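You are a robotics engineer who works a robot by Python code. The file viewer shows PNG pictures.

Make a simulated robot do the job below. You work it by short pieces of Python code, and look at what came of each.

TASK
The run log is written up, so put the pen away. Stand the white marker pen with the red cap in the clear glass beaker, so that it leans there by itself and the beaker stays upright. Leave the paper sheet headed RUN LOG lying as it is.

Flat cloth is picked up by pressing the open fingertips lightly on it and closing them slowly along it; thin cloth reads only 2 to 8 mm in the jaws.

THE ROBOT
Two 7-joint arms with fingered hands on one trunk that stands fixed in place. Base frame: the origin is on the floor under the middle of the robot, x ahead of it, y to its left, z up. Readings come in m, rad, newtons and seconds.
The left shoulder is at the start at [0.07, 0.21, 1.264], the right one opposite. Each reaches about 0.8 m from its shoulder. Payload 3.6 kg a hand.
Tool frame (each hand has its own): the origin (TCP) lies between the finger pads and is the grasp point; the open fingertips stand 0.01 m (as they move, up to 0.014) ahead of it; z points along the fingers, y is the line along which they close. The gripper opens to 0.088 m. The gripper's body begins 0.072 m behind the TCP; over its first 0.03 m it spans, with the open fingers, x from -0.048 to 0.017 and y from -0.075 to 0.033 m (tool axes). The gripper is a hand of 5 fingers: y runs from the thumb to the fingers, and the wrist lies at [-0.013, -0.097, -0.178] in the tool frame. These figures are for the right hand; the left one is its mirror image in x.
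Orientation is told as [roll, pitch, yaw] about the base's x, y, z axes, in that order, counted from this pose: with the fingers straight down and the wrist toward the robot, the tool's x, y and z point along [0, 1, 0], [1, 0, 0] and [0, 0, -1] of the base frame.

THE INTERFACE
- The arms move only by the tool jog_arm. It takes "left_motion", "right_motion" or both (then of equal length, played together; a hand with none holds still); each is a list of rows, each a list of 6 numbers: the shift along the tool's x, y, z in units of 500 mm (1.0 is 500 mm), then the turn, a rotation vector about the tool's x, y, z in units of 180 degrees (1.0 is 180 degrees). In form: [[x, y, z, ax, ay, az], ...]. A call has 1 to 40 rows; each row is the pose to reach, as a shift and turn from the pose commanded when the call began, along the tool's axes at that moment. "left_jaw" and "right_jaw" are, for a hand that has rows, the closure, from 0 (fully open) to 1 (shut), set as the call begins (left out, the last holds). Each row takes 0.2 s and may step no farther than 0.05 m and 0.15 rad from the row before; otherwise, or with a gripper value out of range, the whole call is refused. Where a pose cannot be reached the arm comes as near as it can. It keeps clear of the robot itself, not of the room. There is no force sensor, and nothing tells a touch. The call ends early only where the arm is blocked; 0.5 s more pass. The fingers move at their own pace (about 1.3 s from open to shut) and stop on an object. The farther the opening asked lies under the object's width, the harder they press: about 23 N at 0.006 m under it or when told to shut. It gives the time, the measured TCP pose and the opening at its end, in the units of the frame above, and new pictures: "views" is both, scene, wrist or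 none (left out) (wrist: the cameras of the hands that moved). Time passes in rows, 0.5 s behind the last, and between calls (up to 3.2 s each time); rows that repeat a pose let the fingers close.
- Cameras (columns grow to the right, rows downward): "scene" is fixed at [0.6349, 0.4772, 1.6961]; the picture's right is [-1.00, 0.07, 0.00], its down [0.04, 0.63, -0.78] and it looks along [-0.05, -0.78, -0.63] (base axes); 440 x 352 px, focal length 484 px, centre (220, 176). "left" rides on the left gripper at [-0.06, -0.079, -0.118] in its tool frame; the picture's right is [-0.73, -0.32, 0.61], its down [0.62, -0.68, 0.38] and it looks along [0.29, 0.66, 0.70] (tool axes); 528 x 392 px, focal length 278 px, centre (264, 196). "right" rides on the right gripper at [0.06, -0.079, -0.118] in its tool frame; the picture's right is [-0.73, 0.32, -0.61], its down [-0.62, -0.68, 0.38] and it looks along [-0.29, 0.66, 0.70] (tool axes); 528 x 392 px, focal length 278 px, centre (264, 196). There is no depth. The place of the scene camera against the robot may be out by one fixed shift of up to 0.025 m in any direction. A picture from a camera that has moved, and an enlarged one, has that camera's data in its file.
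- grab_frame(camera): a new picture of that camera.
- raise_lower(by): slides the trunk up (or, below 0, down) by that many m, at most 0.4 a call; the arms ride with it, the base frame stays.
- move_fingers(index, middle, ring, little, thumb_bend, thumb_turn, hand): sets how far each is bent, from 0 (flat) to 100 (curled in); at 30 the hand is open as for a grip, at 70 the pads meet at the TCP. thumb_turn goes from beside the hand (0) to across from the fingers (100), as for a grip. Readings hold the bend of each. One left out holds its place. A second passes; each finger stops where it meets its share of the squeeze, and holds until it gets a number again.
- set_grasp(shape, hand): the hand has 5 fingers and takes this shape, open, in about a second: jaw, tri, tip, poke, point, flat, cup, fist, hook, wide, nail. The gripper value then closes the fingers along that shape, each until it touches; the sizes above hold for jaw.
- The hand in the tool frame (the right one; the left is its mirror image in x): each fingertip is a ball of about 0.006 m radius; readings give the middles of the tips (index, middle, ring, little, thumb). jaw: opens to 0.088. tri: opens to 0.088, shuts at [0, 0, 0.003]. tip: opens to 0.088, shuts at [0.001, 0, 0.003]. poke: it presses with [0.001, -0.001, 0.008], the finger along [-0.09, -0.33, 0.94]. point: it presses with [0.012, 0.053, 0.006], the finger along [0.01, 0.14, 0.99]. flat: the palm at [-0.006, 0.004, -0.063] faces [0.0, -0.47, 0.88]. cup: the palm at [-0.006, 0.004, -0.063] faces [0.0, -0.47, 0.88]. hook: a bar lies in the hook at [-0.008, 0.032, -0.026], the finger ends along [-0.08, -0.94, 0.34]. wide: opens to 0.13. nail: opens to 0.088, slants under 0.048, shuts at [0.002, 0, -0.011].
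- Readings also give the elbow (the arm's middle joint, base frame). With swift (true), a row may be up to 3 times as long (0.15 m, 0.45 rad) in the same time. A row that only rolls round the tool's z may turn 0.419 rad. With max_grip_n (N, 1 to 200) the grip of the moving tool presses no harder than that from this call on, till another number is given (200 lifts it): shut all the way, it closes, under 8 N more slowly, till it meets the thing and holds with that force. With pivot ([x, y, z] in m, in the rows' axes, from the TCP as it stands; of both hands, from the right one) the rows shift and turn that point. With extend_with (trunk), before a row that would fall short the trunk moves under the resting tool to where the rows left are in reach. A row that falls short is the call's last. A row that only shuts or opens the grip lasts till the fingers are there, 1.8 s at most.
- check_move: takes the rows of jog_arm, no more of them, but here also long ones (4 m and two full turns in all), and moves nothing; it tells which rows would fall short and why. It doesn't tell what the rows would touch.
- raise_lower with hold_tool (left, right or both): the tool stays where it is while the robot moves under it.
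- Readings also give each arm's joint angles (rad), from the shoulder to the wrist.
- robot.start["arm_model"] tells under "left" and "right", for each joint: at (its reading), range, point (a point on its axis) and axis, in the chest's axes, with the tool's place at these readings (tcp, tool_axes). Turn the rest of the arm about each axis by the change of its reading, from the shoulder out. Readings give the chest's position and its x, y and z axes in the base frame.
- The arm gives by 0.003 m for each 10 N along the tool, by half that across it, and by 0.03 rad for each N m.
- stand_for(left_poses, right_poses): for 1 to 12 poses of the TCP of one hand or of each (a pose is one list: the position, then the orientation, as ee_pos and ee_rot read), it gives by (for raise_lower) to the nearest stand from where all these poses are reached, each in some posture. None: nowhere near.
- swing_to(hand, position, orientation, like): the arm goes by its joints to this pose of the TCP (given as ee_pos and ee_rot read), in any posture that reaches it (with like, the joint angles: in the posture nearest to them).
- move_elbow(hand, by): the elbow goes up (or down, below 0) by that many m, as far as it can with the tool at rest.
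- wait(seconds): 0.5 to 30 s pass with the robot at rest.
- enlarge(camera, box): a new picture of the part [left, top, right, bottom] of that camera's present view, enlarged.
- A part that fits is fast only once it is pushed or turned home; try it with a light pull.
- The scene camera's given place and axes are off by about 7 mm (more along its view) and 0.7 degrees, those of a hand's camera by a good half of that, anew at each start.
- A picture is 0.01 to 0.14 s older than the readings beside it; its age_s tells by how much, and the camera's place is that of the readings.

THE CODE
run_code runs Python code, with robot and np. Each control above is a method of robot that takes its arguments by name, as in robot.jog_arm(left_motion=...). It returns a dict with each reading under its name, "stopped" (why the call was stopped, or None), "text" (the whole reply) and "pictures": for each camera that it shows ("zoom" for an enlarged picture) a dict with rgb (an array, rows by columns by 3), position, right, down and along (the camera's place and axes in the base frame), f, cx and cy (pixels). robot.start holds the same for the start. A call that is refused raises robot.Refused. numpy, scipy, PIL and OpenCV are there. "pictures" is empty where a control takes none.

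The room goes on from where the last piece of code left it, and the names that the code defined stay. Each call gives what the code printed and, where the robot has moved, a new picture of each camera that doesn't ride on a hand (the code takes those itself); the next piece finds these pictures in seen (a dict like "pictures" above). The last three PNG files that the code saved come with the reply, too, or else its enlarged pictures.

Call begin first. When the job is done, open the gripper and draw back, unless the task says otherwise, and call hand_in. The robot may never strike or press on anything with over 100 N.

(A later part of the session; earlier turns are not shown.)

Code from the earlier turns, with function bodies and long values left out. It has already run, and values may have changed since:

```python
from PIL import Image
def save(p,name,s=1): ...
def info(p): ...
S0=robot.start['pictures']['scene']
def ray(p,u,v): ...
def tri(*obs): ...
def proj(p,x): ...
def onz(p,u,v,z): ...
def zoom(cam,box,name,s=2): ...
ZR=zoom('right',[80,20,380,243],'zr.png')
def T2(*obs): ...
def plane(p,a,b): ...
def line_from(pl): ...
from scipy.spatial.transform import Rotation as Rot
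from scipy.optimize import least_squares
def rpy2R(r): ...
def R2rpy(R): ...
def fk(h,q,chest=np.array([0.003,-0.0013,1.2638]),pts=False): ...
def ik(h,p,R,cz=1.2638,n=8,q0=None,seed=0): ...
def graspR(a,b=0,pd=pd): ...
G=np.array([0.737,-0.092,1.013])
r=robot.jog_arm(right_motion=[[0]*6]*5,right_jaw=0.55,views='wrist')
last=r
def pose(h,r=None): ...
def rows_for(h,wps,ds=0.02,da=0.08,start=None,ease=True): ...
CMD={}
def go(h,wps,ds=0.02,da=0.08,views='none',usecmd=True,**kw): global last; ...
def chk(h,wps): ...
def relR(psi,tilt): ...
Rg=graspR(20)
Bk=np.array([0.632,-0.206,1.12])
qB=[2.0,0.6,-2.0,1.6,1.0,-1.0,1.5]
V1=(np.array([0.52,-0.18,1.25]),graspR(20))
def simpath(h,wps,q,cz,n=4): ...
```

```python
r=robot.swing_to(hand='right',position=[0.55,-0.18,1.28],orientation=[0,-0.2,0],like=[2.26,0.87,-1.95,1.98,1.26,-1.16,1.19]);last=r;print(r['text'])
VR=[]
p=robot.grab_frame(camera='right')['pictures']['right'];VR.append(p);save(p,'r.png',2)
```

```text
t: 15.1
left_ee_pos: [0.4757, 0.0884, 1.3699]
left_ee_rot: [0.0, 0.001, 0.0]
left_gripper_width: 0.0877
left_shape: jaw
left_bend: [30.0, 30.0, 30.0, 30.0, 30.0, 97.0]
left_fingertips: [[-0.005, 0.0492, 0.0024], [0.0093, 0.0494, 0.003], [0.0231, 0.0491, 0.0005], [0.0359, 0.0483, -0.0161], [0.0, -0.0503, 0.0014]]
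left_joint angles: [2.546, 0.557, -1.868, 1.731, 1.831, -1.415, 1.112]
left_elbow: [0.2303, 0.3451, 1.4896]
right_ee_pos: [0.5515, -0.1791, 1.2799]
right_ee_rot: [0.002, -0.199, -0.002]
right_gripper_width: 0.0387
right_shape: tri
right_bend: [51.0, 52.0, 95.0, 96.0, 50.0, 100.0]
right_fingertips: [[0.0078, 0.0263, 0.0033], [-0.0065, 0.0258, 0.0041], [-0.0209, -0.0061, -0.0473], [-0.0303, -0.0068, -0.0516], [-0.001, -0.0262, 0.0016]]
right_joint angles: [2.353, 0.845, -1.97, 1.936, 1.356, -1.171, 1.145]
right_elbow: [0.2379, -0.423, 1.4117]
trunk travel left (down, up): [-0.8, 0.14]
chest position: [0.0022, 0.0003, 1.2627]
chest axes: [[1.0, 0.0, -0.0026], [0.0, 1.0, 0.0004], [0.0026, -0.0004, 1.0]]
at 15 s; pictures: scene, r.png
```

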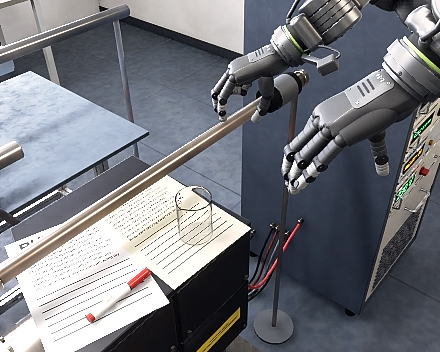

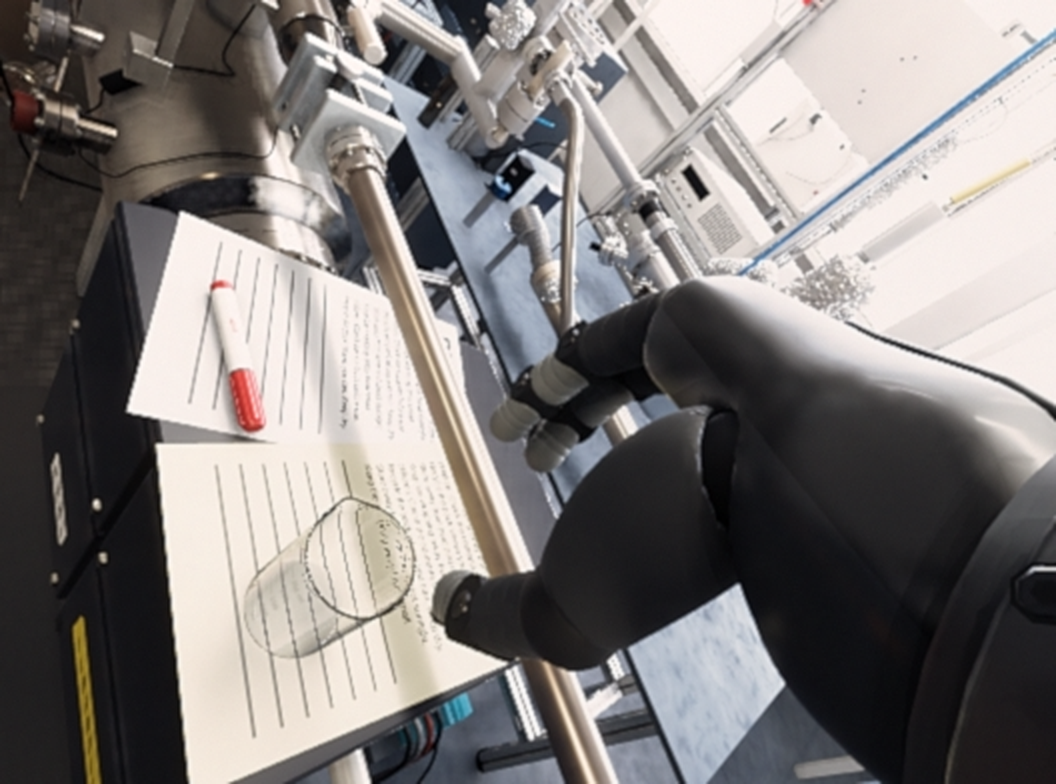

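```python
r=robot.raise_lower(by=-0.06);last=r;CMD.clear();print(r['right_ee_pos'],r['left_ee_pos'],r['chest position'])
def snap(h,name=None):
    global last
    robot.wait(seconds=0.5)
    r=robot.grab_frame(camera=h);p=r['pictures'][h]
    if name: save(p,name,2)
    return p
VR.append(snap('right'))
W=[(np.array([0.62,-0.16,1.2]),rpy2R([0,0,0.3])),(np.array([0.68,-0.08,1.18]),rpy2R([0,0.0,-0.2])),(np.array([0.70,-0.06,1.14]),Rg)]
chk('right',W)
```

```text
[0.5494, -0.1807, 1.2202] [0.4774, 0.0895, 1.3108] [0.002, -0.0009, 1.204]
12 every row is in reach
right fingertips at the last pose, as now bent (base frame): [[0.725, -0.071, 1.138], [0.715, -0.081, 1.133], [0.671, -0.081, 1.176], [0.663, -0.088, 1.178], [0.682, -0.041, 1.137]]
at 17 s; pictures: scene
```

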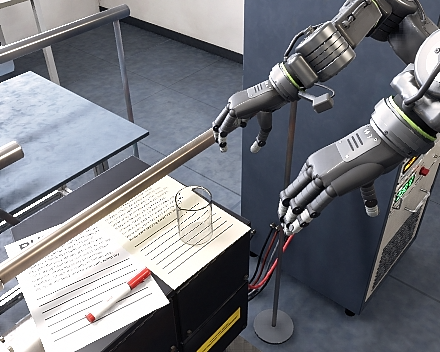

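```python
for pos,rp in[([0.53,0.18,1.16],[0,-0.45,-0.9]),([0.55,0.2,1.15],[0,-0.45,-0.75]),([0.53,0.2,1.18],[0,-0.4,-0.7])]:
    chk('left',[(np.array(pos),rpy2R(rp))])
```

```text
7 every row is in reach
left fingertips at the last pose, as now bent (base frame): [[0.552, 0.142, 1.179], [0.564, 0.149, 1.179], [0.574, 0.159, 1.182], [0.579, 0.174, 1.195], [0.5, 0.215, 1.137]]
6 every row is in reach
left fingertips at the last pose, as now bent (base frame): [[0.578, 0.166, 1.169], [0.588, 0.175, 1.169], [0.597, 0.186, 1.172], [0.599, 0.202, 1.185], [0.516, 0.231, 1.127]]
6 every row is in reach
left fingertips at the last pose, as now bent (base frame): [[0.56, 0.167, 1.197], [0.57, 0.177, 1.197], [0.578, 0.188, 1.199], [0.58, 0.203, 1.213], [0.493, 0.23, 1.159]]
at 17 s; pictures: scene
```

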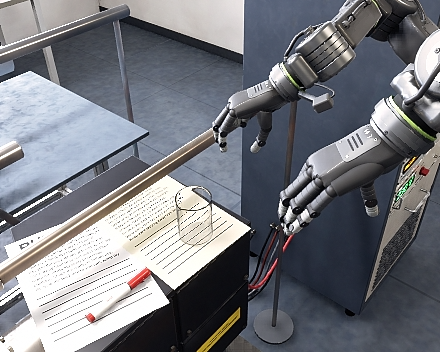

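```python
go('left',[(np.array([0.55,0.2,1.15]),rpy2R([0,-0.45,-0.75]))])
VL=[snap('left','l.png')]
go('right',[W[0]]);VR.append(snap('right','r1.png'))
go('right',[W[1]]);VR.append(snap('right','r2.png'))
```

```text
left stopped None p [0.5478 0.1997 1.1495] err [-0.0022 -0.0003 -0.0005] [-0.005  0.003 -0.002] w 0.0877 q [2.046, 1.213, -1.93, 1.946, 1.84, -0.499, -0.094] elb [0.1924, 0.4897, 1.256] cz 1.2052
right stopped None p [ 0.6216 -0.1614  1.1988] err [ 0.0016 -0.0014 -0.0012] [-0.    -0.002 -0.004] w 0.0387 q [2.117, 0.651, -1.862, 1.424, 1.693, -1.101, 0.487] elb [0.2957, -0.3747, 1.3323] cz 1.2052
right stopped None p [ 0.6788 -0.0807  1.1801] err [-0.0012 -0.0007  0.0001] [-0.    -0.005 -0.001] w 0.0387 q [2.066, 0.222, -1.97, 1.051, 1.574, -1.216, 1.033] elb [0.3468, -0.2519, 1.3388] cz 1.2052
at 26 s; pictures: scene, l.png, r1.png, r2.png
```

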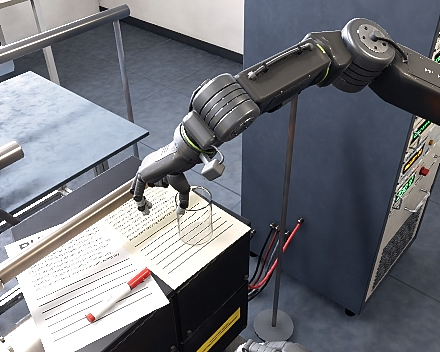

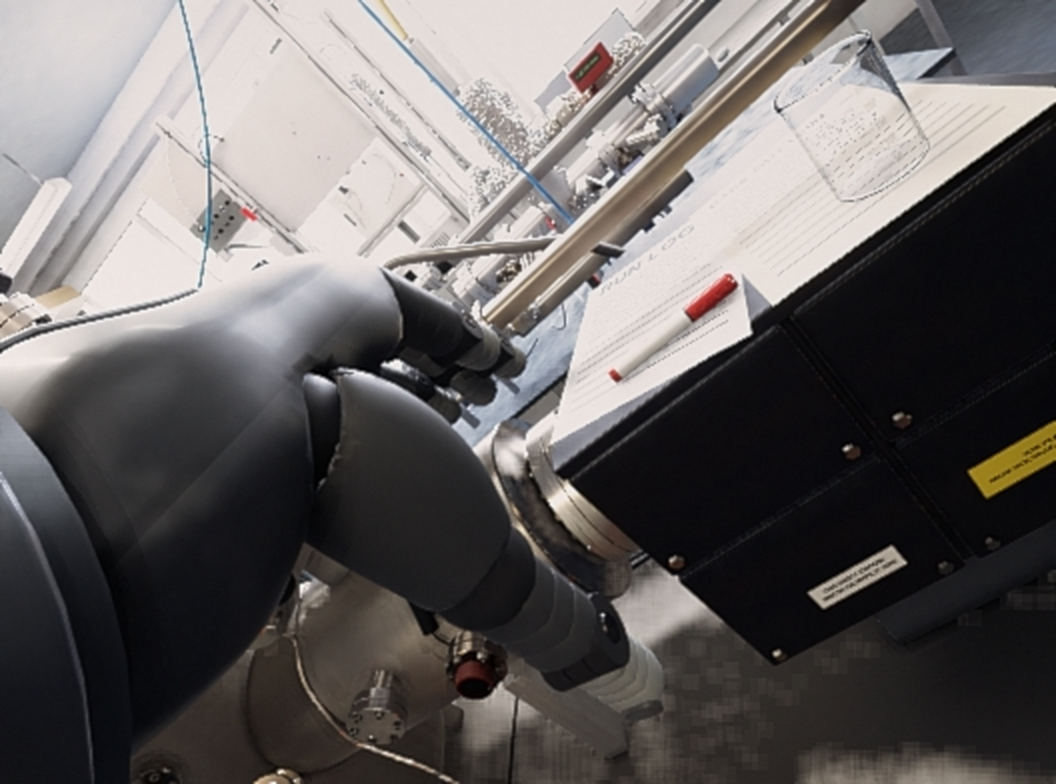

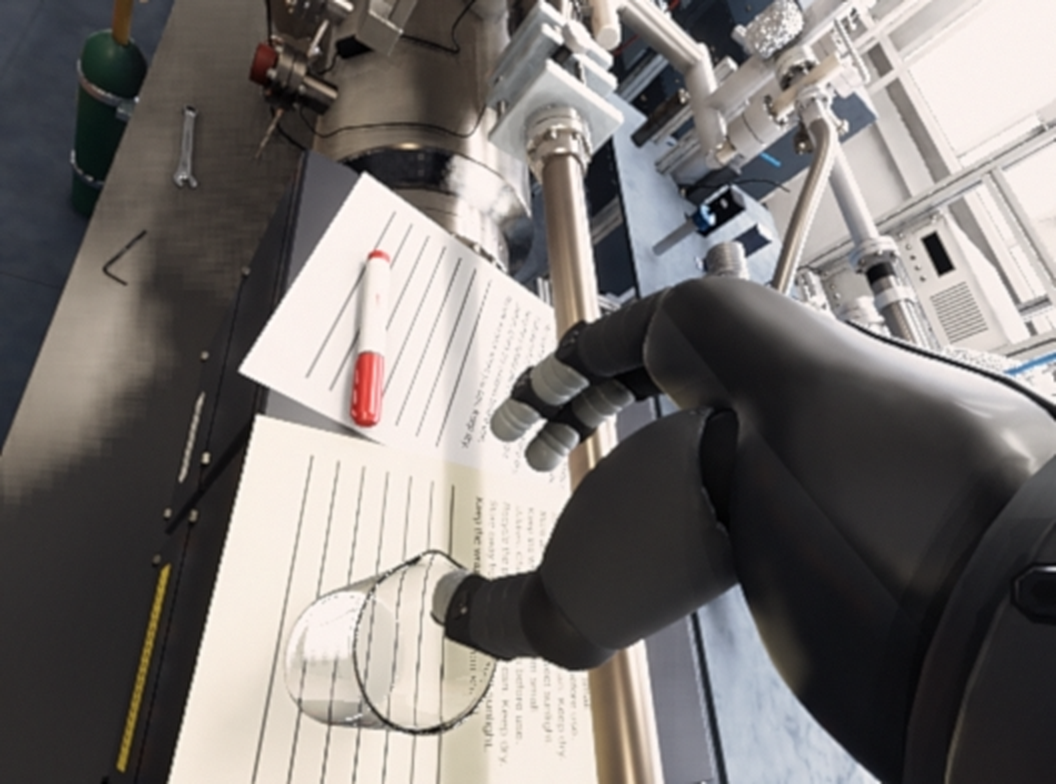

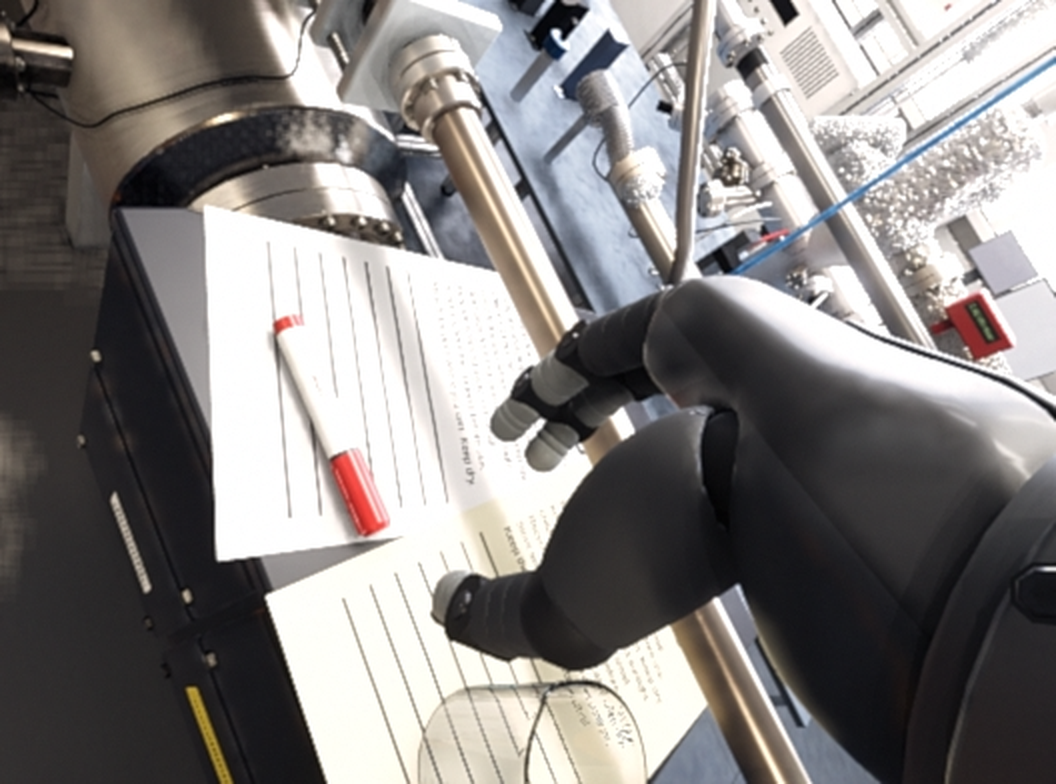

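```python
go('right',[W[2]]);VR.append(snap('right','r1.png'))
go('right',[(np.array([0.725,-0.085,1.08]),Rg)]);VR.append(snap('right','r2.png'))
ZZ=zoom('right',[130,110,330,290],'zr.png')
```

```text
right stopped None p [ 0.701  -0.0609  1.1405] err [ 0.001  -0.0009  0.0005] [-0.004 -0.002  0.003] w 0.0387 q [2.033, 0.15, -2.093, 1.093, 1.475, -1.173, 1.868] elb [0.3482, -0.2343, 1.3301] cz 1.2056
right stopped None p [ 0.7253 -0.0839  1.0812] err [0.0003 0.0011 0.0012] [-0.004 -0.002  0.003] w 0.0387 q [1.887, 0.176, -2.07, 1.014, 1.363, -1.1, 1.848] elb [0.3685, -0.2403, 1.2857] cz 1.2043
zr.png (392, 528, 3) 606.5 338.0 187.3
at 31 s; pictures: scene, r1.png, r2.png, zr.png
```

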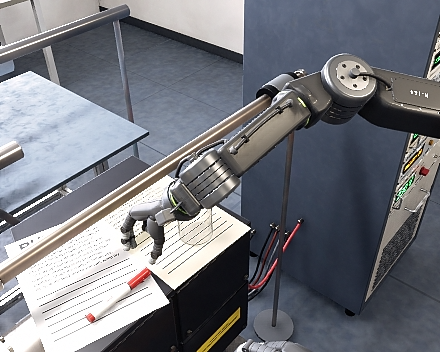

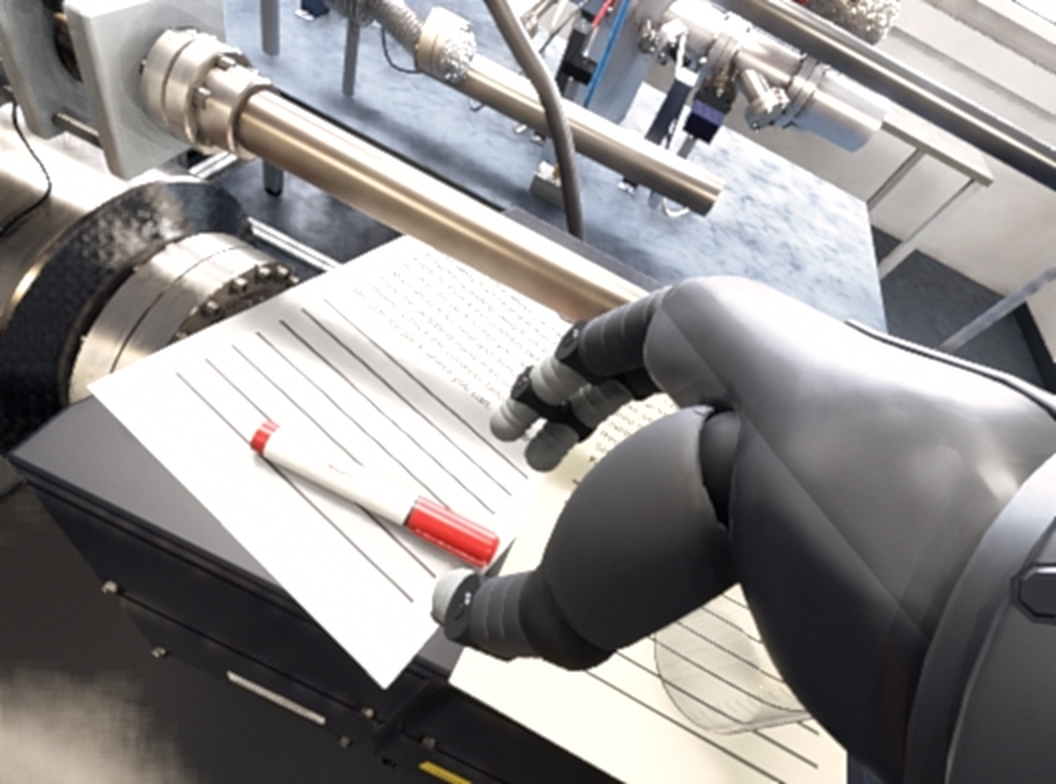

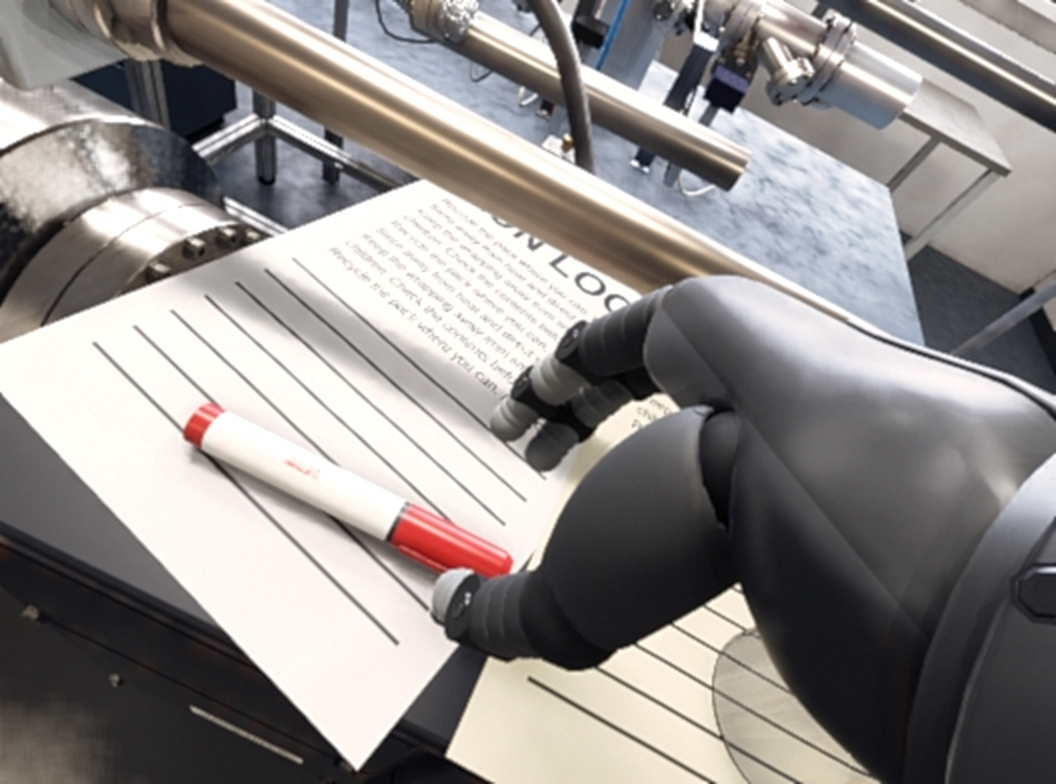

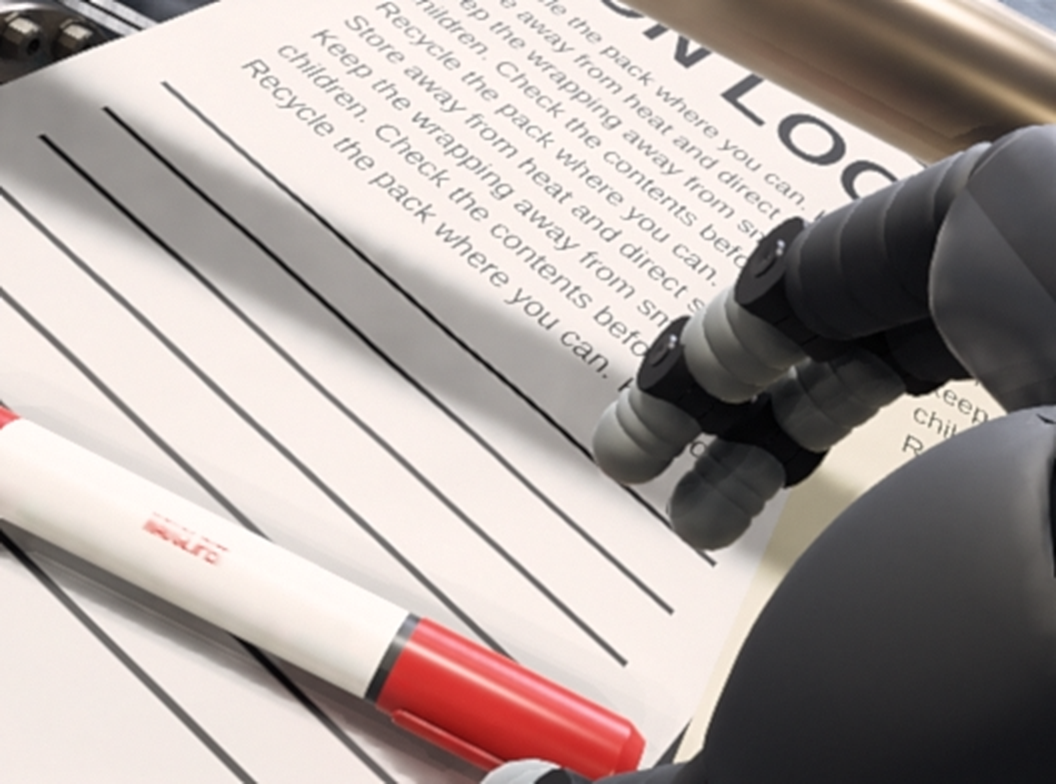

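```python
V={'z':ZR,0:VR[0],2:VR[2],3:VR[3],4:VR[4],5:VR[5]}
OB={'wc':{'z':(151,303),0:(128,411),2:(239,371),3:(217,560),4:(385,688),5:(358,770)},
'wc2':{'z':(209,40),0:(181,212),2:(364,172),3:(204,207),4:(87,387)},
'yc':{'z':(188,352),0:(156,444),2:(256,414),3:(266,595),4:(449,682),5:(446,754)},
'wl1':{'z':(229,306),0:(191,403),2:(308,377),3:(290,517),4:(412,601),5:(398,644)},
'wl1f':{'z':(266,90),0:(221,243),2:(395,212),3:(268,242),4:(178,373),5:(94,342)},
'wl5f':{'z':(368,143),2:(461,259),3:(367,262),4:(280,321),5:(236,282)},
'yl1':{'z':(264,393),0:(217,465),2:(313,456),3:(344,598),5:(528,678)},
'yl1b':{'z':(313,713),0:(254,737)},
}
def corr(p,c):
    Rc=np.c_[p['right'],p['down'],p['along']];q=dict(p)
    q['position']=np.array(p['position'])+Rc@c[:3];R2=Rc@Rot.from_rotvec(c[3:6]).as_matrix()
    q['right'],q['down'],q['along']=R2.T;return q
names=list(OB)
def res(x):
    c=x[:6];z=x[6];out=[]
    Vc={k:corr(v,c) for k,v in V.items()}
    for i,n in enumerate(names):
        P=np.r_[x[7+2*i:9+2*i],z]
        for k,uv in OB[n].items(): out+=list((proj(Vc[k],P)-np.array(uv)/2)*278.5/Vc[k]['f']/0.5)
    return np.r_[out,c[:3]/0.004,c[3:]/0.008]
x0=np.r_[np.zeros(6),0.997,np.concatenate([onz(V['z'],OB[n]['z'][0]/2,OB[n]['z'][1]/2,0.997)[:2] for n in names])]
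s=least_squares(res,x0,loss='soft_l1');cov=np.linalg.inv(s.jac.T@s.jac)
print(s.x[:7].round(4),np.sqrt(np.diag(cov))[:7].round(4),np.std(s.fun[:-6])*0.5);print(dict(zip(names,s.x[7:].reshape(-1,2).round(4).tolist())))
print((s.fun*0.5).round(1))
cR=s.x[:6]
Vc={k:corr(v,cR) for k,v in V.items()}
print('ring',T2((Vc['z'],293,270),(Vc[0],240,371),(Vc[2],371,354),(Vc[3],345,456),(Vc[4],411,512),(Vc[5],399,524)))
print('tail',T2((Vc['z'],264,147),(Vc[0],220,286),(Vc[2],379,256),(Vc[3],288,324),(Vc[4],260,436),(Vc[5],197,423)))
print('cap',T2((Vc['z'],312,347),(Vc[0],254,423),(Vc[2],365,418),(Vc[3],376,527),(Vc[4],490,551)))
pt,Rt=pose('right')
for t in last['right_fingertips']: print((proj(VR[5],pt+Rt@t)*2).round(),(proj(Vc[5],pt+Rt@t)*2).round())
```

```text
[ 3.300e-03 -2.100e-03  8.000e-04 -1.000e-04  5.000e-04  1.500e-03
  9.929e-01] [0.0008 0.0007 0.0015 0.0016 0.002  0.0022 0.0013] 0.47122587490742796
{'wc': [0.6843, -0.0431], 'wc2': [0.8695, 0.0557], 'yc': [0.6763, -0.0706], 'wl1': [0.7165, -0.0659], 'wl1f': [0.8713, 0.017], 'wl5f': [0.9023, -0.0406], 'yl1': [0.6869, -0.1084], 'yl1b': [0.5558, -0.2257]}
[-0.   0.4 -0.2  0.3 -0.1 -0.2  0.3  0.1 -0.   1.8 -0.2 -1.2  0.1 -0.3
  0.1  0.2 -0.1  0.7  0.6 -0.4 -0.3  0.6  0.2 -0.3  0.4 -0.1  0.5  0.2
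 -0.1  0.1 -0.   1.3 -0.1 -0.  -0.1  0.1 -0.4  0.1 -0.4  0.1  0.4 -0.1
  0.2  0.9 -0.3 -1.9 -0.1 -0.4  0.3 -0.3 -0.   0.1  0.3  0.  -0.8  0.8
  0.3 -0.   0.1 -0.2 -0.2 -0.4 -0.3  0.   0.2  0.4  0.2 -0.6 -0.  -0.5
 -0.2  0.2 -0.3 -0.3 -0.3  0.1  0.5 -0.7 -0.  -0.2  0.   0.1  0.4 -0.3
  0.1 -0.   0.   0.1]
ring (array([ 0.7548, -0.0756,  1.0075]), [0.0007, 0.0005, 0.0008, 0.0011, 0.0014, 0.0008])
tail (array([ 0.816 , -0.0156,  1.0053]), [0.0008, 0.0006, 0.0007, 0.0012, 0.0009, 0.0007])
cap (array([ 0.726 , -0.1089,  1.0019]), [0.0012, 0.0012, 0.0008, 0.0003, 0.0006])
[518. 414.] [507. 421.]
[550. 444.] [539. 451.]
[705. 518.] [690. 529.]
[749. 541.] [735. 551.]
[477. 587.] [463. 597.]
at 31 s; pictures: none, as the robot has not moved
```

```python
import cv2
def capmask(p):
    a=p['rgb'].astype(int);m=((a[...,0]-a[...,1]>70)&(a[...,0]-a[...,2]>70)).astype(np.uint8)
    m=cv2.morphologyEx(m,cv2.MORPH_CLOSE,np.ones((3,3),np.uint8))
    n,l,st,ce=cv2.connectedComponentsWithStats(m);return l,st,ce
obs=[];obt=[]
for k in('z',0,2,3,4,5):
    l,st,ce=capmask(Vc[k])
    for P,o in(([0.74,-0.092,1.002],obs),([0.814,-0.018,1.002],obt)):
        if k==5 and o is obs: continue
        uv=proj(Vc[k],P);i=1+np.argmin(np.linalg.norm(ce[1:]-uv,axis=1));o.append((Vc[k],ce[i][0]+.5,ce[i][1]+.5))
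print('cap centre',tri(*obs));print('tail centre',tri(*obt))
def cyl(a,b,r,n=24):
    a=np.array(a);b=np.array(b);d=(b-a)/np.linalg.norm(b-a);u=np.cross(d,[0.01,0.02,1]);u/=np.linalg.norm(u);v=np.cross(d,u)
    return [[c+r*(u*np.cos(t)+v*np.sin(t)) for t in np.linspace(0,2*np.pi,n)] for c in(a,b)]
def overlay(p,curves,name,s=2):
    im=np.array(Image.fromarray(p['rgb']).resize((p['rgb'].shape[1]*s,p['rgb'].shape[0]*s),Image.LANCZOS))
    for c in curves:
        uv=np.array([proj(p,x)*s-.5 for x in c]);cv2.polylines(im,[(uv*16).astype(np.int32)],False,(0,200,0),1,cv2.LINE_AA,4)
    Image.fromarray(im).save(name)
# beaker rim fit
rim={'z':[(377,487),(385,447),(516,515),(500,555),(460,566),(410,541),(500,465)],
 0:[(305,560),(322,603),(360,619),(400,602),(414,562),(400,520),(318,520)],
 2:[(355,652),(372,710),(413,733),(460,718),(490,678),(372,592)]}
def rres(x):
    o=[]
    for k,L in rim.items():
        for u,v in L:o.append(np.linalg.norm(onz(Vc[k],u/2,v/2,x[2])[:2]-x[:2])-x[3])
    return np.array(o)*1000
s2=least_squares(rres,[0.635,-0.205,1.087,0.034],diff_step=2e-3);print(s2.x.round(4),s2.fun.round(1))
bx=s2.x
cc=tri(*obs)[0];tc=tri(*obt)[0];dd=tc-cc;dd[2]=0;dd/=np.linalg.norm(dd);print(dd)
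cur=cyl(cc-dd*0.021,cc+dd*0.021,0.0095)+cyl(tc-dd*0.003,tc+dd*0.003,0.008)+cyl([bx[0],bx[1],0.993],bx[:3],bx[3],48)
overlay(Vc[0],cur,'o1.png');overlay(Vc[2],cur,'o2.png');overlay(corr(ZZ,cR),cur,'o3.png')
```

```text
cap centre (array([ 0.7385, -0.0933,  1.0026]), [0.0002, 0.0005, 0.0004, 0.0015, 0.0007])
tail centre (array([ 0.8139, -0.0155,  1.0073]), [0.0004, 0.0003, 0.0009, 0.0017, 0.0001, 0.0008])
[ 0.6334 -0.2079  1.0856  0.0351] [ 0.  -0.6 -1.2 -0.2  0.7 -0.1  0.7  0.3  1.7  0.5 -0.5 -0.2  2.3 -0.6
 -0.7  0.7  0.2 -0.9 -0.8 -1.1]
[0.695944   0.71809606 0.        ]
at 31 s; pictures: o1.png, o2.png, o3.png
```

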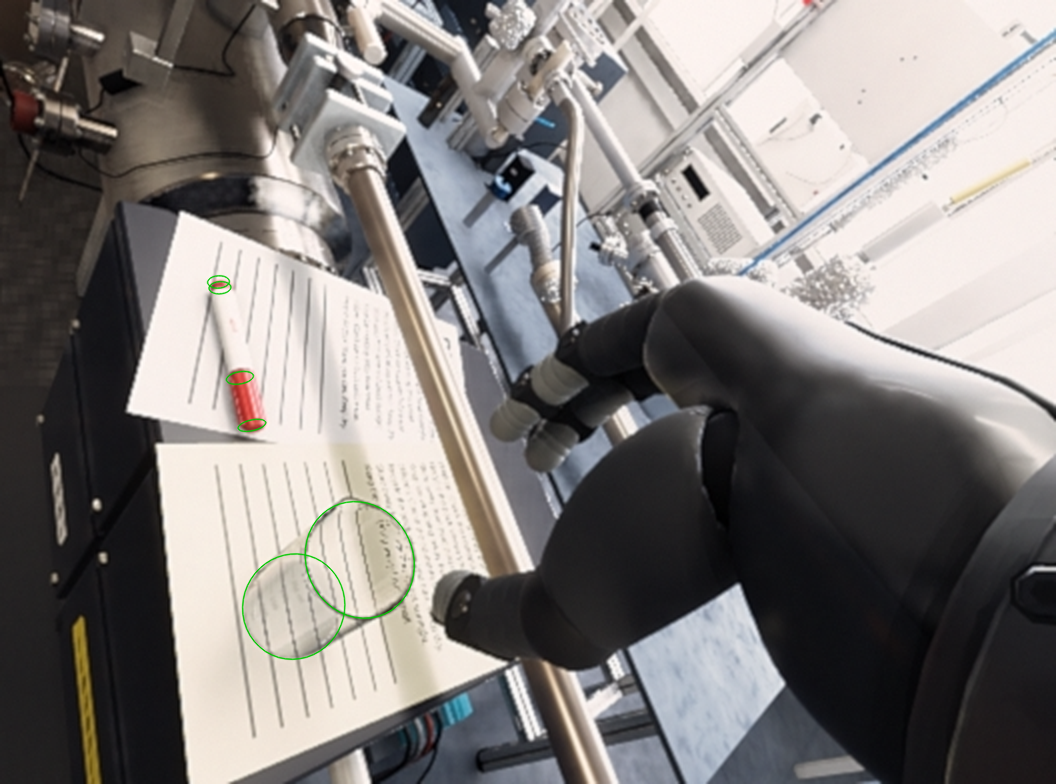

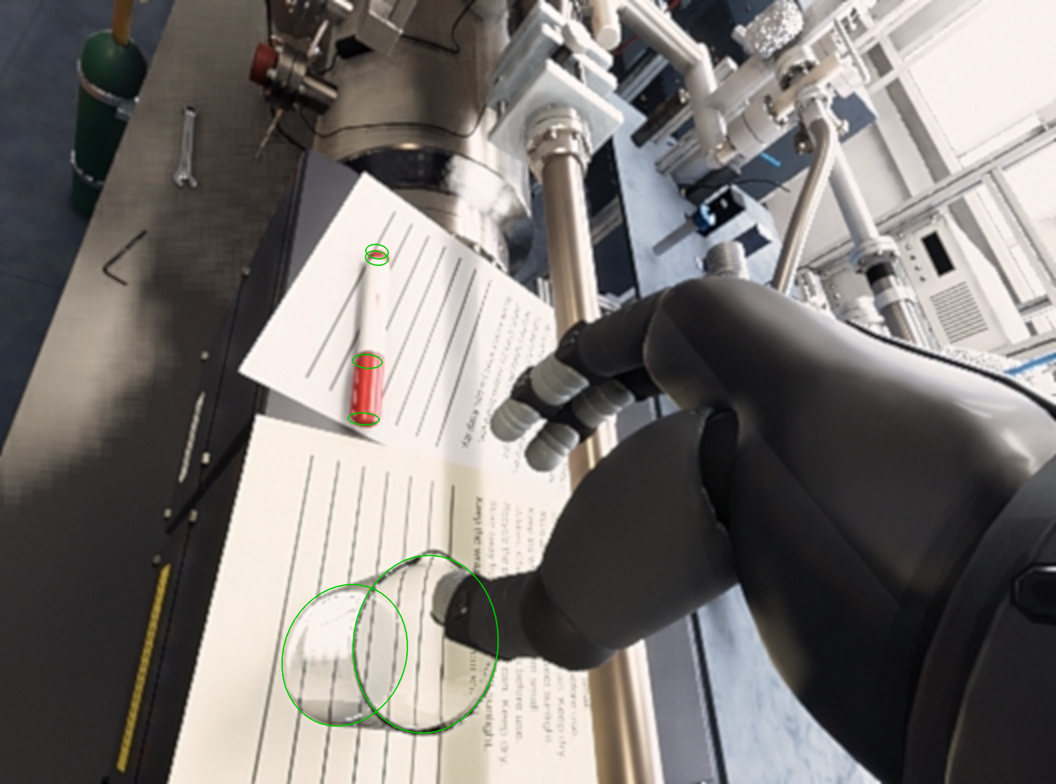

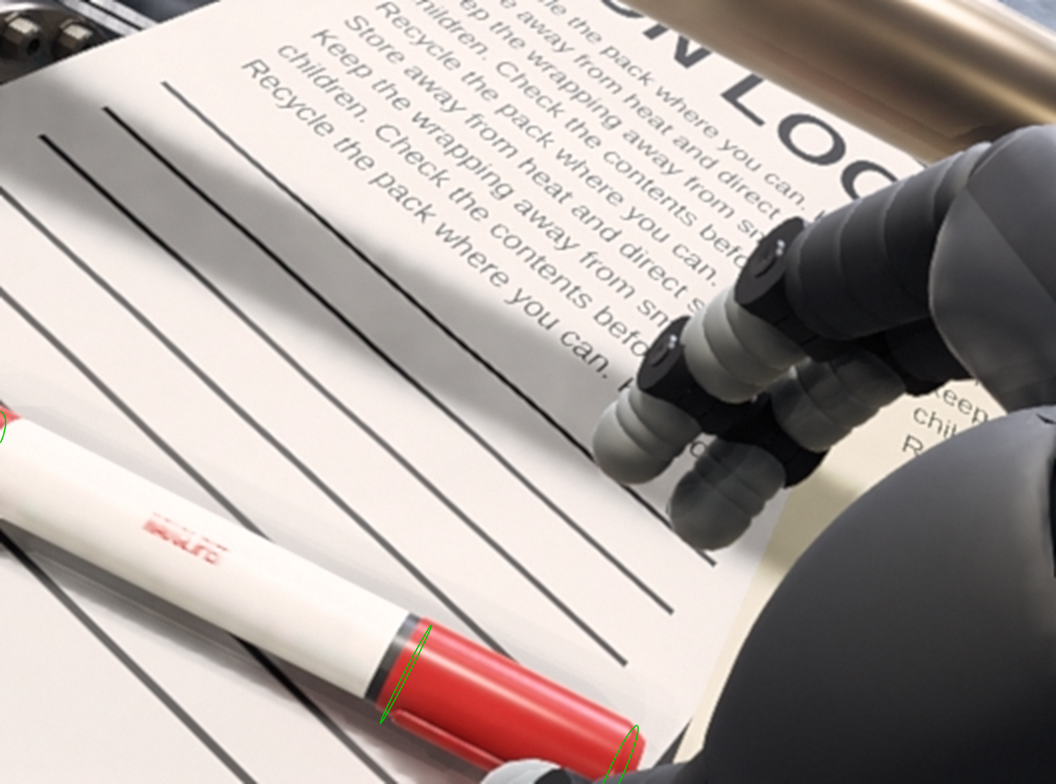

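```python
Rg=graspR(20,pd=dd);G=np.r_[(cc-0.002*dd-0.0005*np.array([-0.72,0.7,0]))[:2],1.0065];print(G)
go('right',[(G+[0,0,0.04],Rg),(G+[0,0,0.016],Rg)],ds=0.01)
p=snap('right');VR.append(p);overlay(corr(p,cR),cur,'o1.png')
A=zoom('left',[290,80,420,200],'zl.png')
B=zoom('scene',[80,225,190,330],'zs.png')
```

```text
[ 0.73746811 -0.09508619  1.0065    ]
right stopped None p [ 0.7375 -0.0976  1.0228] err [ 0.     -0.0025  0.0003] [-0.004 -0.    -0.002] w 0.0387 q [1.735, 0.182, -2.032, 0.944, 1.241, -1.031, 1.854] elb [0.3743, -0.2404, 1.2458] cz 1.2091
zl.png (392, 528, 3) 909.8 -33.3 378.9
zs.png (352, 440, 3) 1621.1 505.0 -164.3
at 34 s; pictures: scene, o1.png, zl.png, zs.png
```

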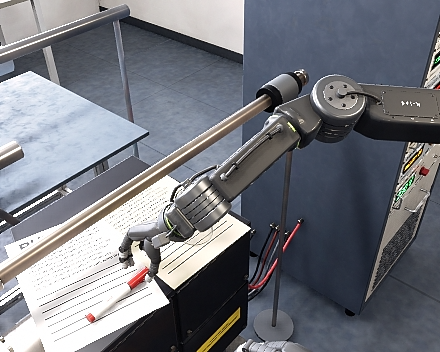

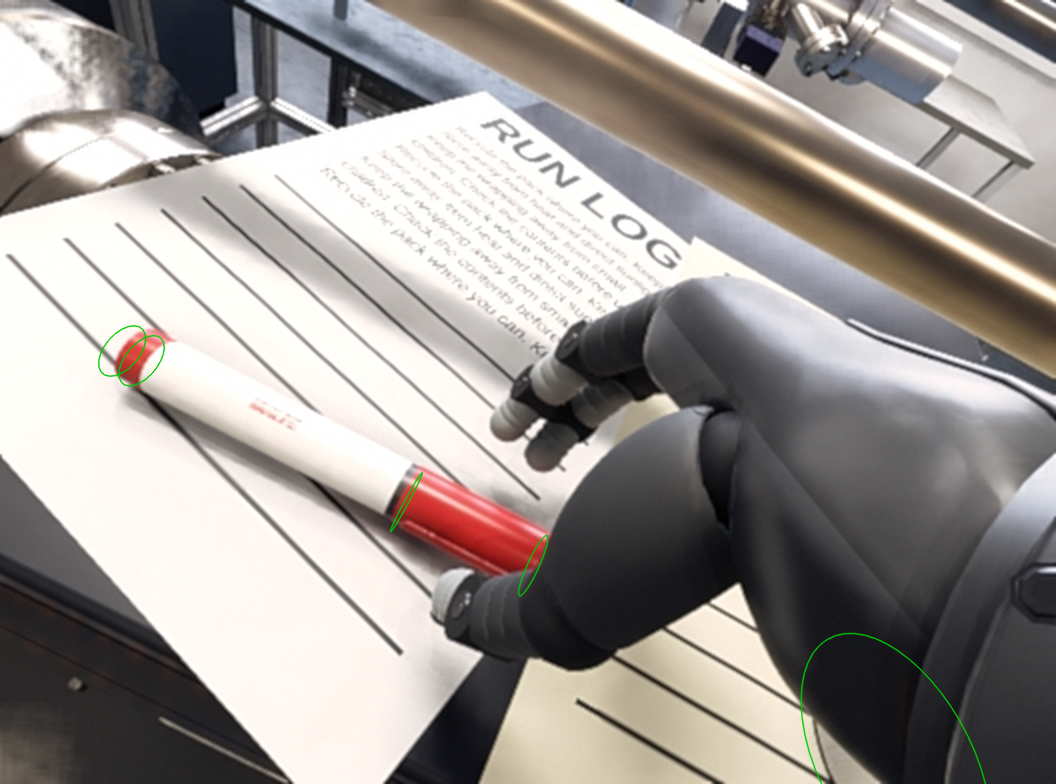

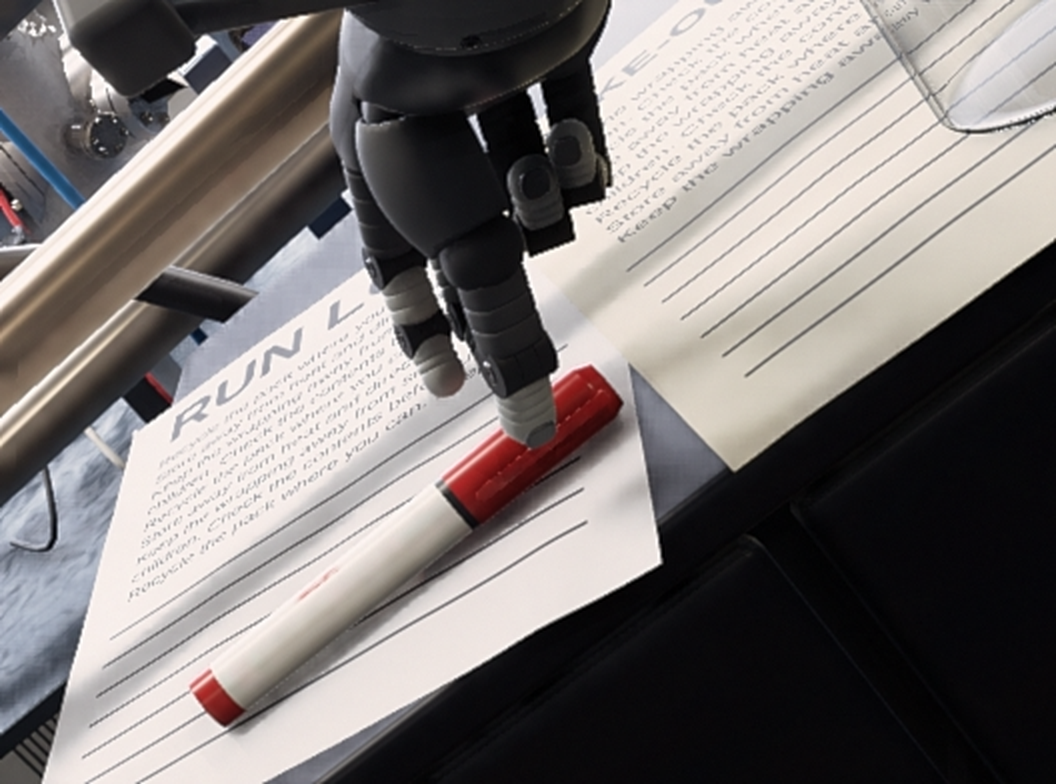

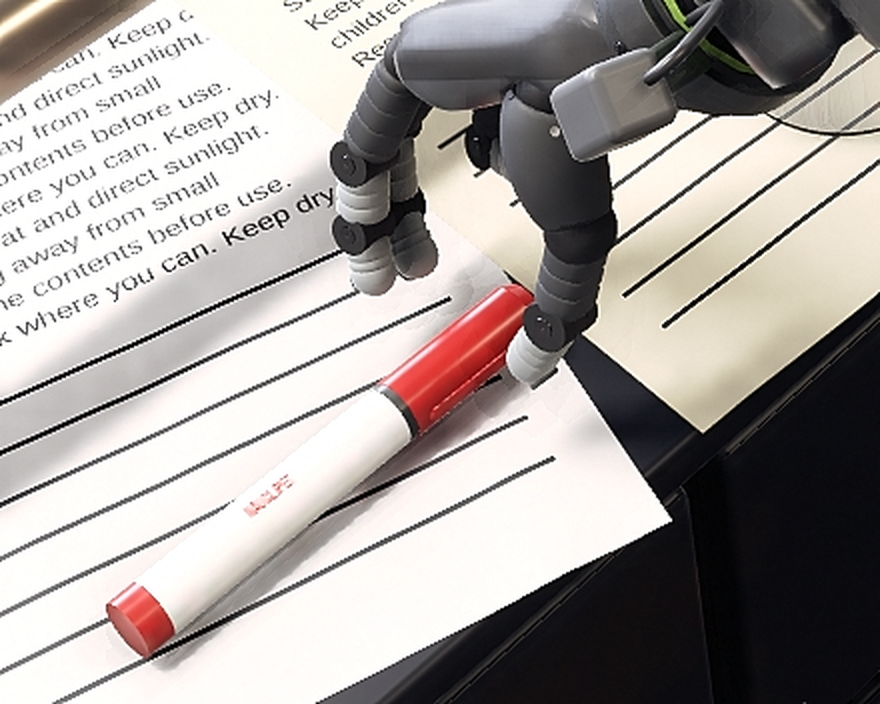

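```python
V[6]=VR[6]
for n,uv in{'wl1':(402,653),'wl1f':(8,255),'wl5f':(204,197),'yl1':(577,701)}.items():OB[n][6]=uv
s=least_squares(res,s.x,loss='soft_l1');cov=np.linalg.inv(s.jac.T@s.jac)
print(s.x[:7].round(4),np.sqrt(np.diag(cov))[:7].round(4),np.std(s.fun[:-6])*0.5)
cR=s.x[:6];Vc={k:corr(v,cR) for k,v in V.items()};zp=s.x[6]
print('ring mid',T2((Vc[5],396,521),(Vc[6],401,488),(corr(ZZ,cR),392,656)), onz(Vc[6],401/2,488/2,zp+0.009),onz(Vc[5],396/2,521/2,zp+0.009))
print('cap edges', onz(Vc[6],500/2,507/2,zp+0.009),onz(Vc[6],455/2,555/2,zp+0.009))
print('tail',onz(Vc[6],153/2,360/2,zp+0.009))
r=robot.wait(seconds=0.5);last=r;pt,Rt=pose('right');print(pt)
for t in last['right_fingertips']: print((pt+Rt@t).round(4),(proj(Vc[6],pt+Rt@t)*2).round())
```

```text
[ 2.200e-03 -2.000e-03  6.000e-04  1.300e-03  3.300e-03 -8.000e-04
  9.933e-01] [0.0008 0.0006 0.0015 0.0014 0.0018 0.0021 0.0013] 0.5323968242989119
ring mid (array([ 0.7525, -0.0729,  1.0158]), [0.0006, 0.0006, 0.0]) [ 0.7582 -0.0774  1.0023] [ 0.7577 -0.076   1.0023]
cap edges [ 0.7444 -0.1052  1.0023] [ 0.7341 -0.0863  1.0023]
tail [ 0.8158 -0.0192  1.0023]
[ 0.7373 -0.0973  1.0232]
[ 0.762  -0.1096  1.0228] [512. 423.]
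[ 0.7525 -0.1187  1.0172] [543. 453.]
[ 0.7079 -0.1185  1.0606] [695. 530.]
[ 0.7003 -0.1254  1.0614] [739. 553.]
[ 0.7183 -0.0793  1.0213] [468. 596.]
at 34 s; pictures: scene
```

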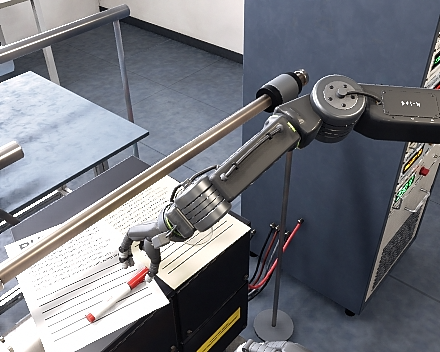

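```python
go('right',[(G+[0,0,0.006],Rg)],ds=0.005)
pt,Rt=pose('right');e=np.array([0.7378,-0.096,1.0125])-pt;print(e)
G2=G+np.clip(e,-0.002,0.002)*0.7+[0,0,0.0005]
go('right',[(G2,Rg)],ds=0.003)
pt,Rt=pose('right')
for t in last['right_fingertips']: print((pt+Rt@t).round(4))
p=snap('right','r1.png')
A=zoom('left',[325,115,385,165],'zl.png')
B=zoom('scene',[105,245,175,305],'zs.png')
```

```text
right stopped None p [ 0.737  -0.0955  1.0119] err [-0.0005 -0.0004 -0.0006] [-0.004 -0.    -0.002] w 0.0387 q [1.717, 0.176, -2.033, 0.939, 1.227, -1.021, 1.864] elb [0.3761, -0.2416, 1.2424] cz 1.2091
[ 0.0008 -0.0005  0.0006]
right stopped None p [ 0.7391 -0.0961  1.0081] err [ 0.0011 -0.0007  0.0007] [-0.004 -0.    -0.002] w 0.0387 q [1.709, 0.175, -2.033, 0.93, 1.223, -1.016, 1.864] elb [0.3775, -0.2385, 1.2381] cz 1.2091
[ 0.7638 -0.1084  1.0077]
[ 0.7543 -0.1175  1.0021]
[ 0.7097 -0.1173  1.0455]
[ 0.7021 -0.1242  1.0463]
[ 0.7201 -0.0781  1.0062]
zl.png (392, 528, 3) 2183.5 -449.4 635.0
zs.png (352, 440, 3) 2836.9 689.3 -404.8
at 37 s; pictures: scene, r1.png, zl.png, zs.png
```

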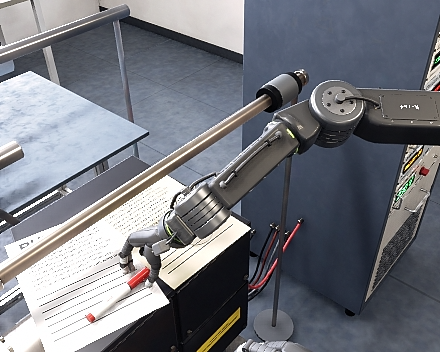

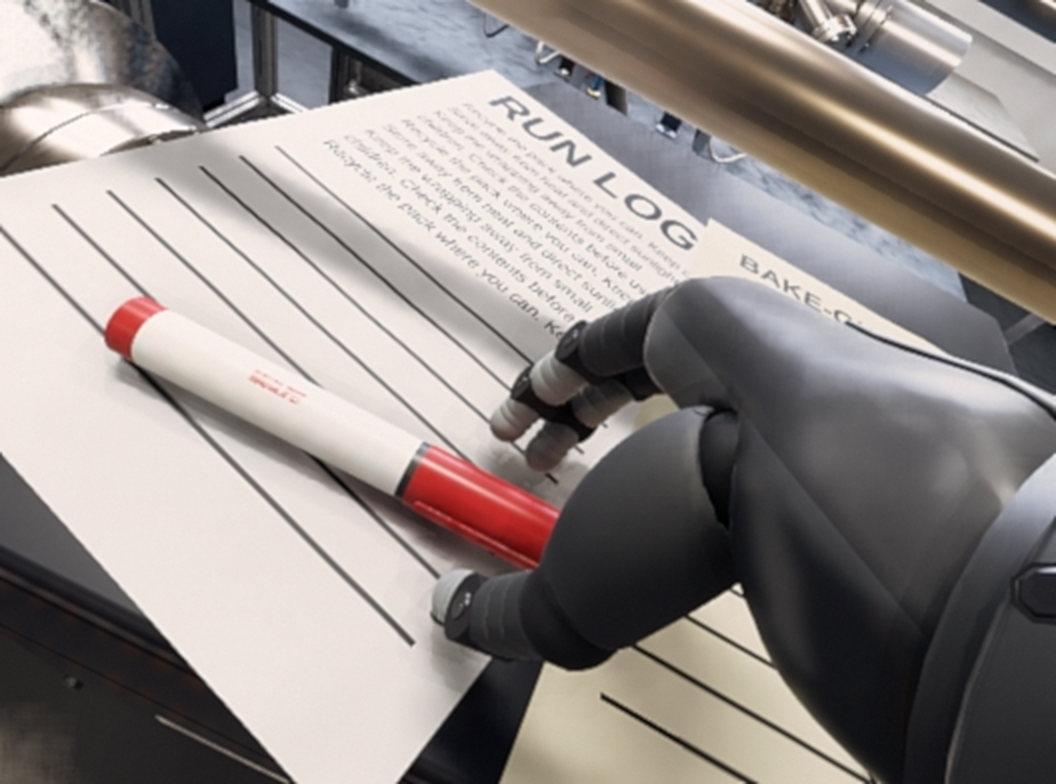

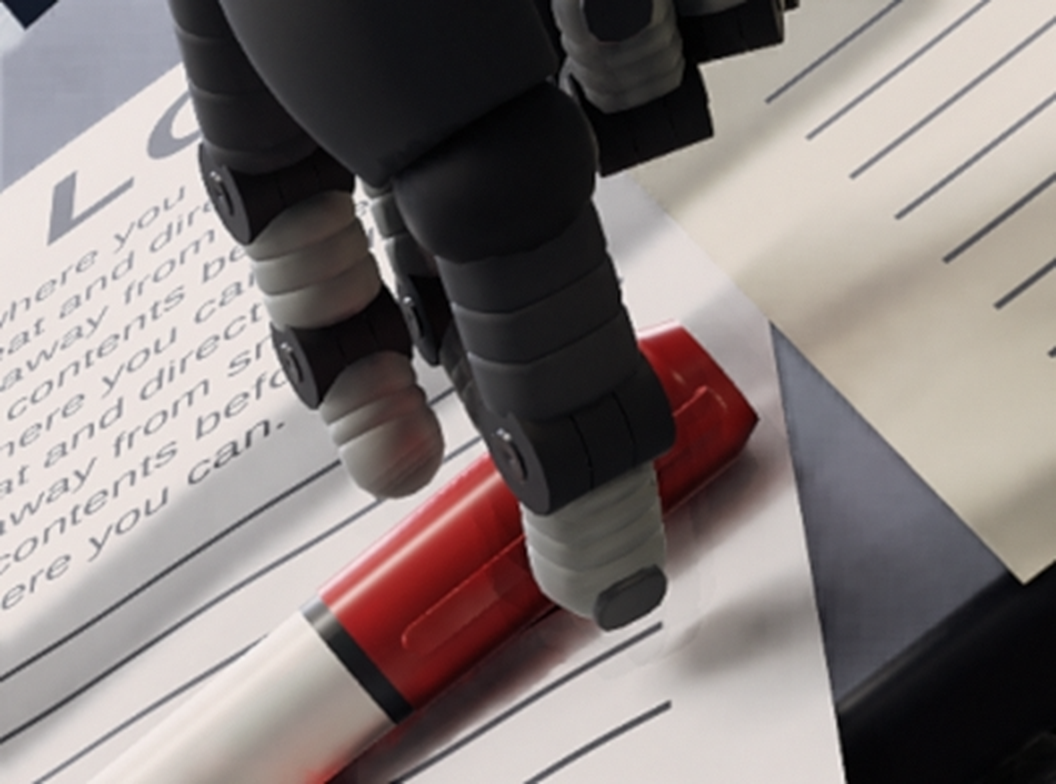

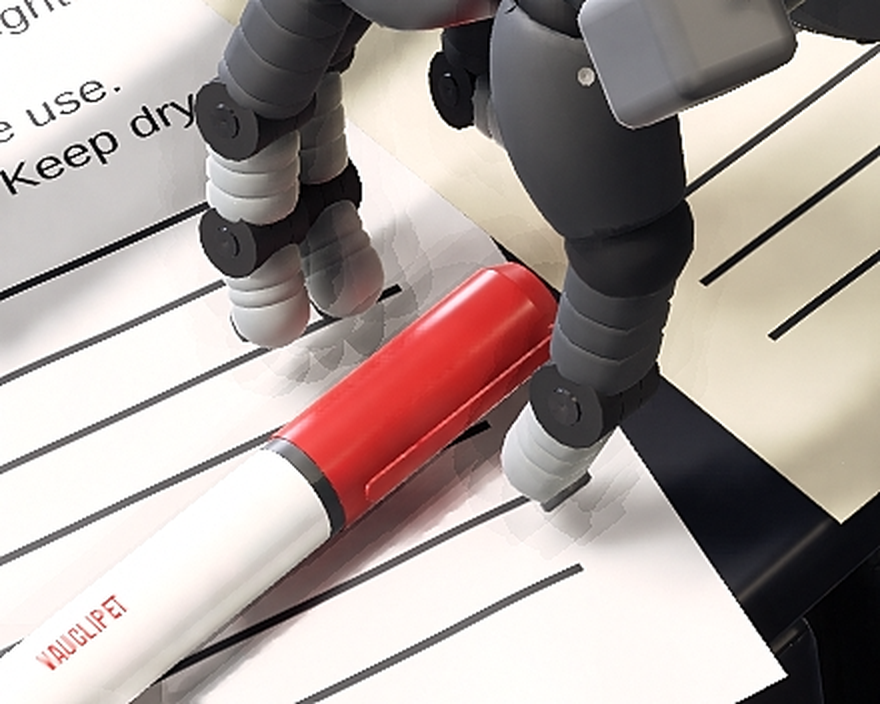

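```python
w1=T2((A,670,706),(B,582,567),(corr(p,cR),413,644));print('wl1',w1)
w1=T2((A,670,706),(B,582,567));print('wl1',w1)
print('thumb',T2((A,595,560),(B,545,460)))
print('index',T2((A,390,445),(B,270,312)))
print('ring',T2((A,360,663),(B,297,490)))
def shift_to(p,P,uv):
    o,d=ray(p,uv[0]/2,uv[1]/2);q=dict(p);P=np.array(P);v=P-o;q['position']=o+v-d*(v@d);return q
Pw=np.r_[s.x[7+2*names.index('wl1'):9+2*names.index('wl1')],zp]
A2=shift_to(A,Pw,(670,706));B2=shift_to(B,Pw,(582,567))
for t in last['right_fingertips']: print((proj(A2,pt+Rt@t)*2).round(),(proj(B2,pt+Rt@t)*2).round())
```

```text
wl1 (array([ 0.7166, -0.0685,  0.9925]), [0.0028, 0.0029, 0.0029])
wl1 (array([ 0.7195, -0.0749,  0.9879]), [0.0006, 0.0006])
thumb (array([ 0.7243, -0.0847,  1.0017]), [0.0007, 0.0007])
index (array([ 0.7681, -0.1163,  1.0034]), [0.0015, 0.0015])
ring (array([ 0.7627, -0.0866,  0.9958]), [0.0008, 0.0008])
[397. 445.] [275. 302.]
[521. 405.] [346. 277.]
[622. -10.] [607.  76.]
[704. -85.] [659.  36.]
[613. 546.] [551. 449.]
at 37 s; pictures: none, as the robot has not moved
```

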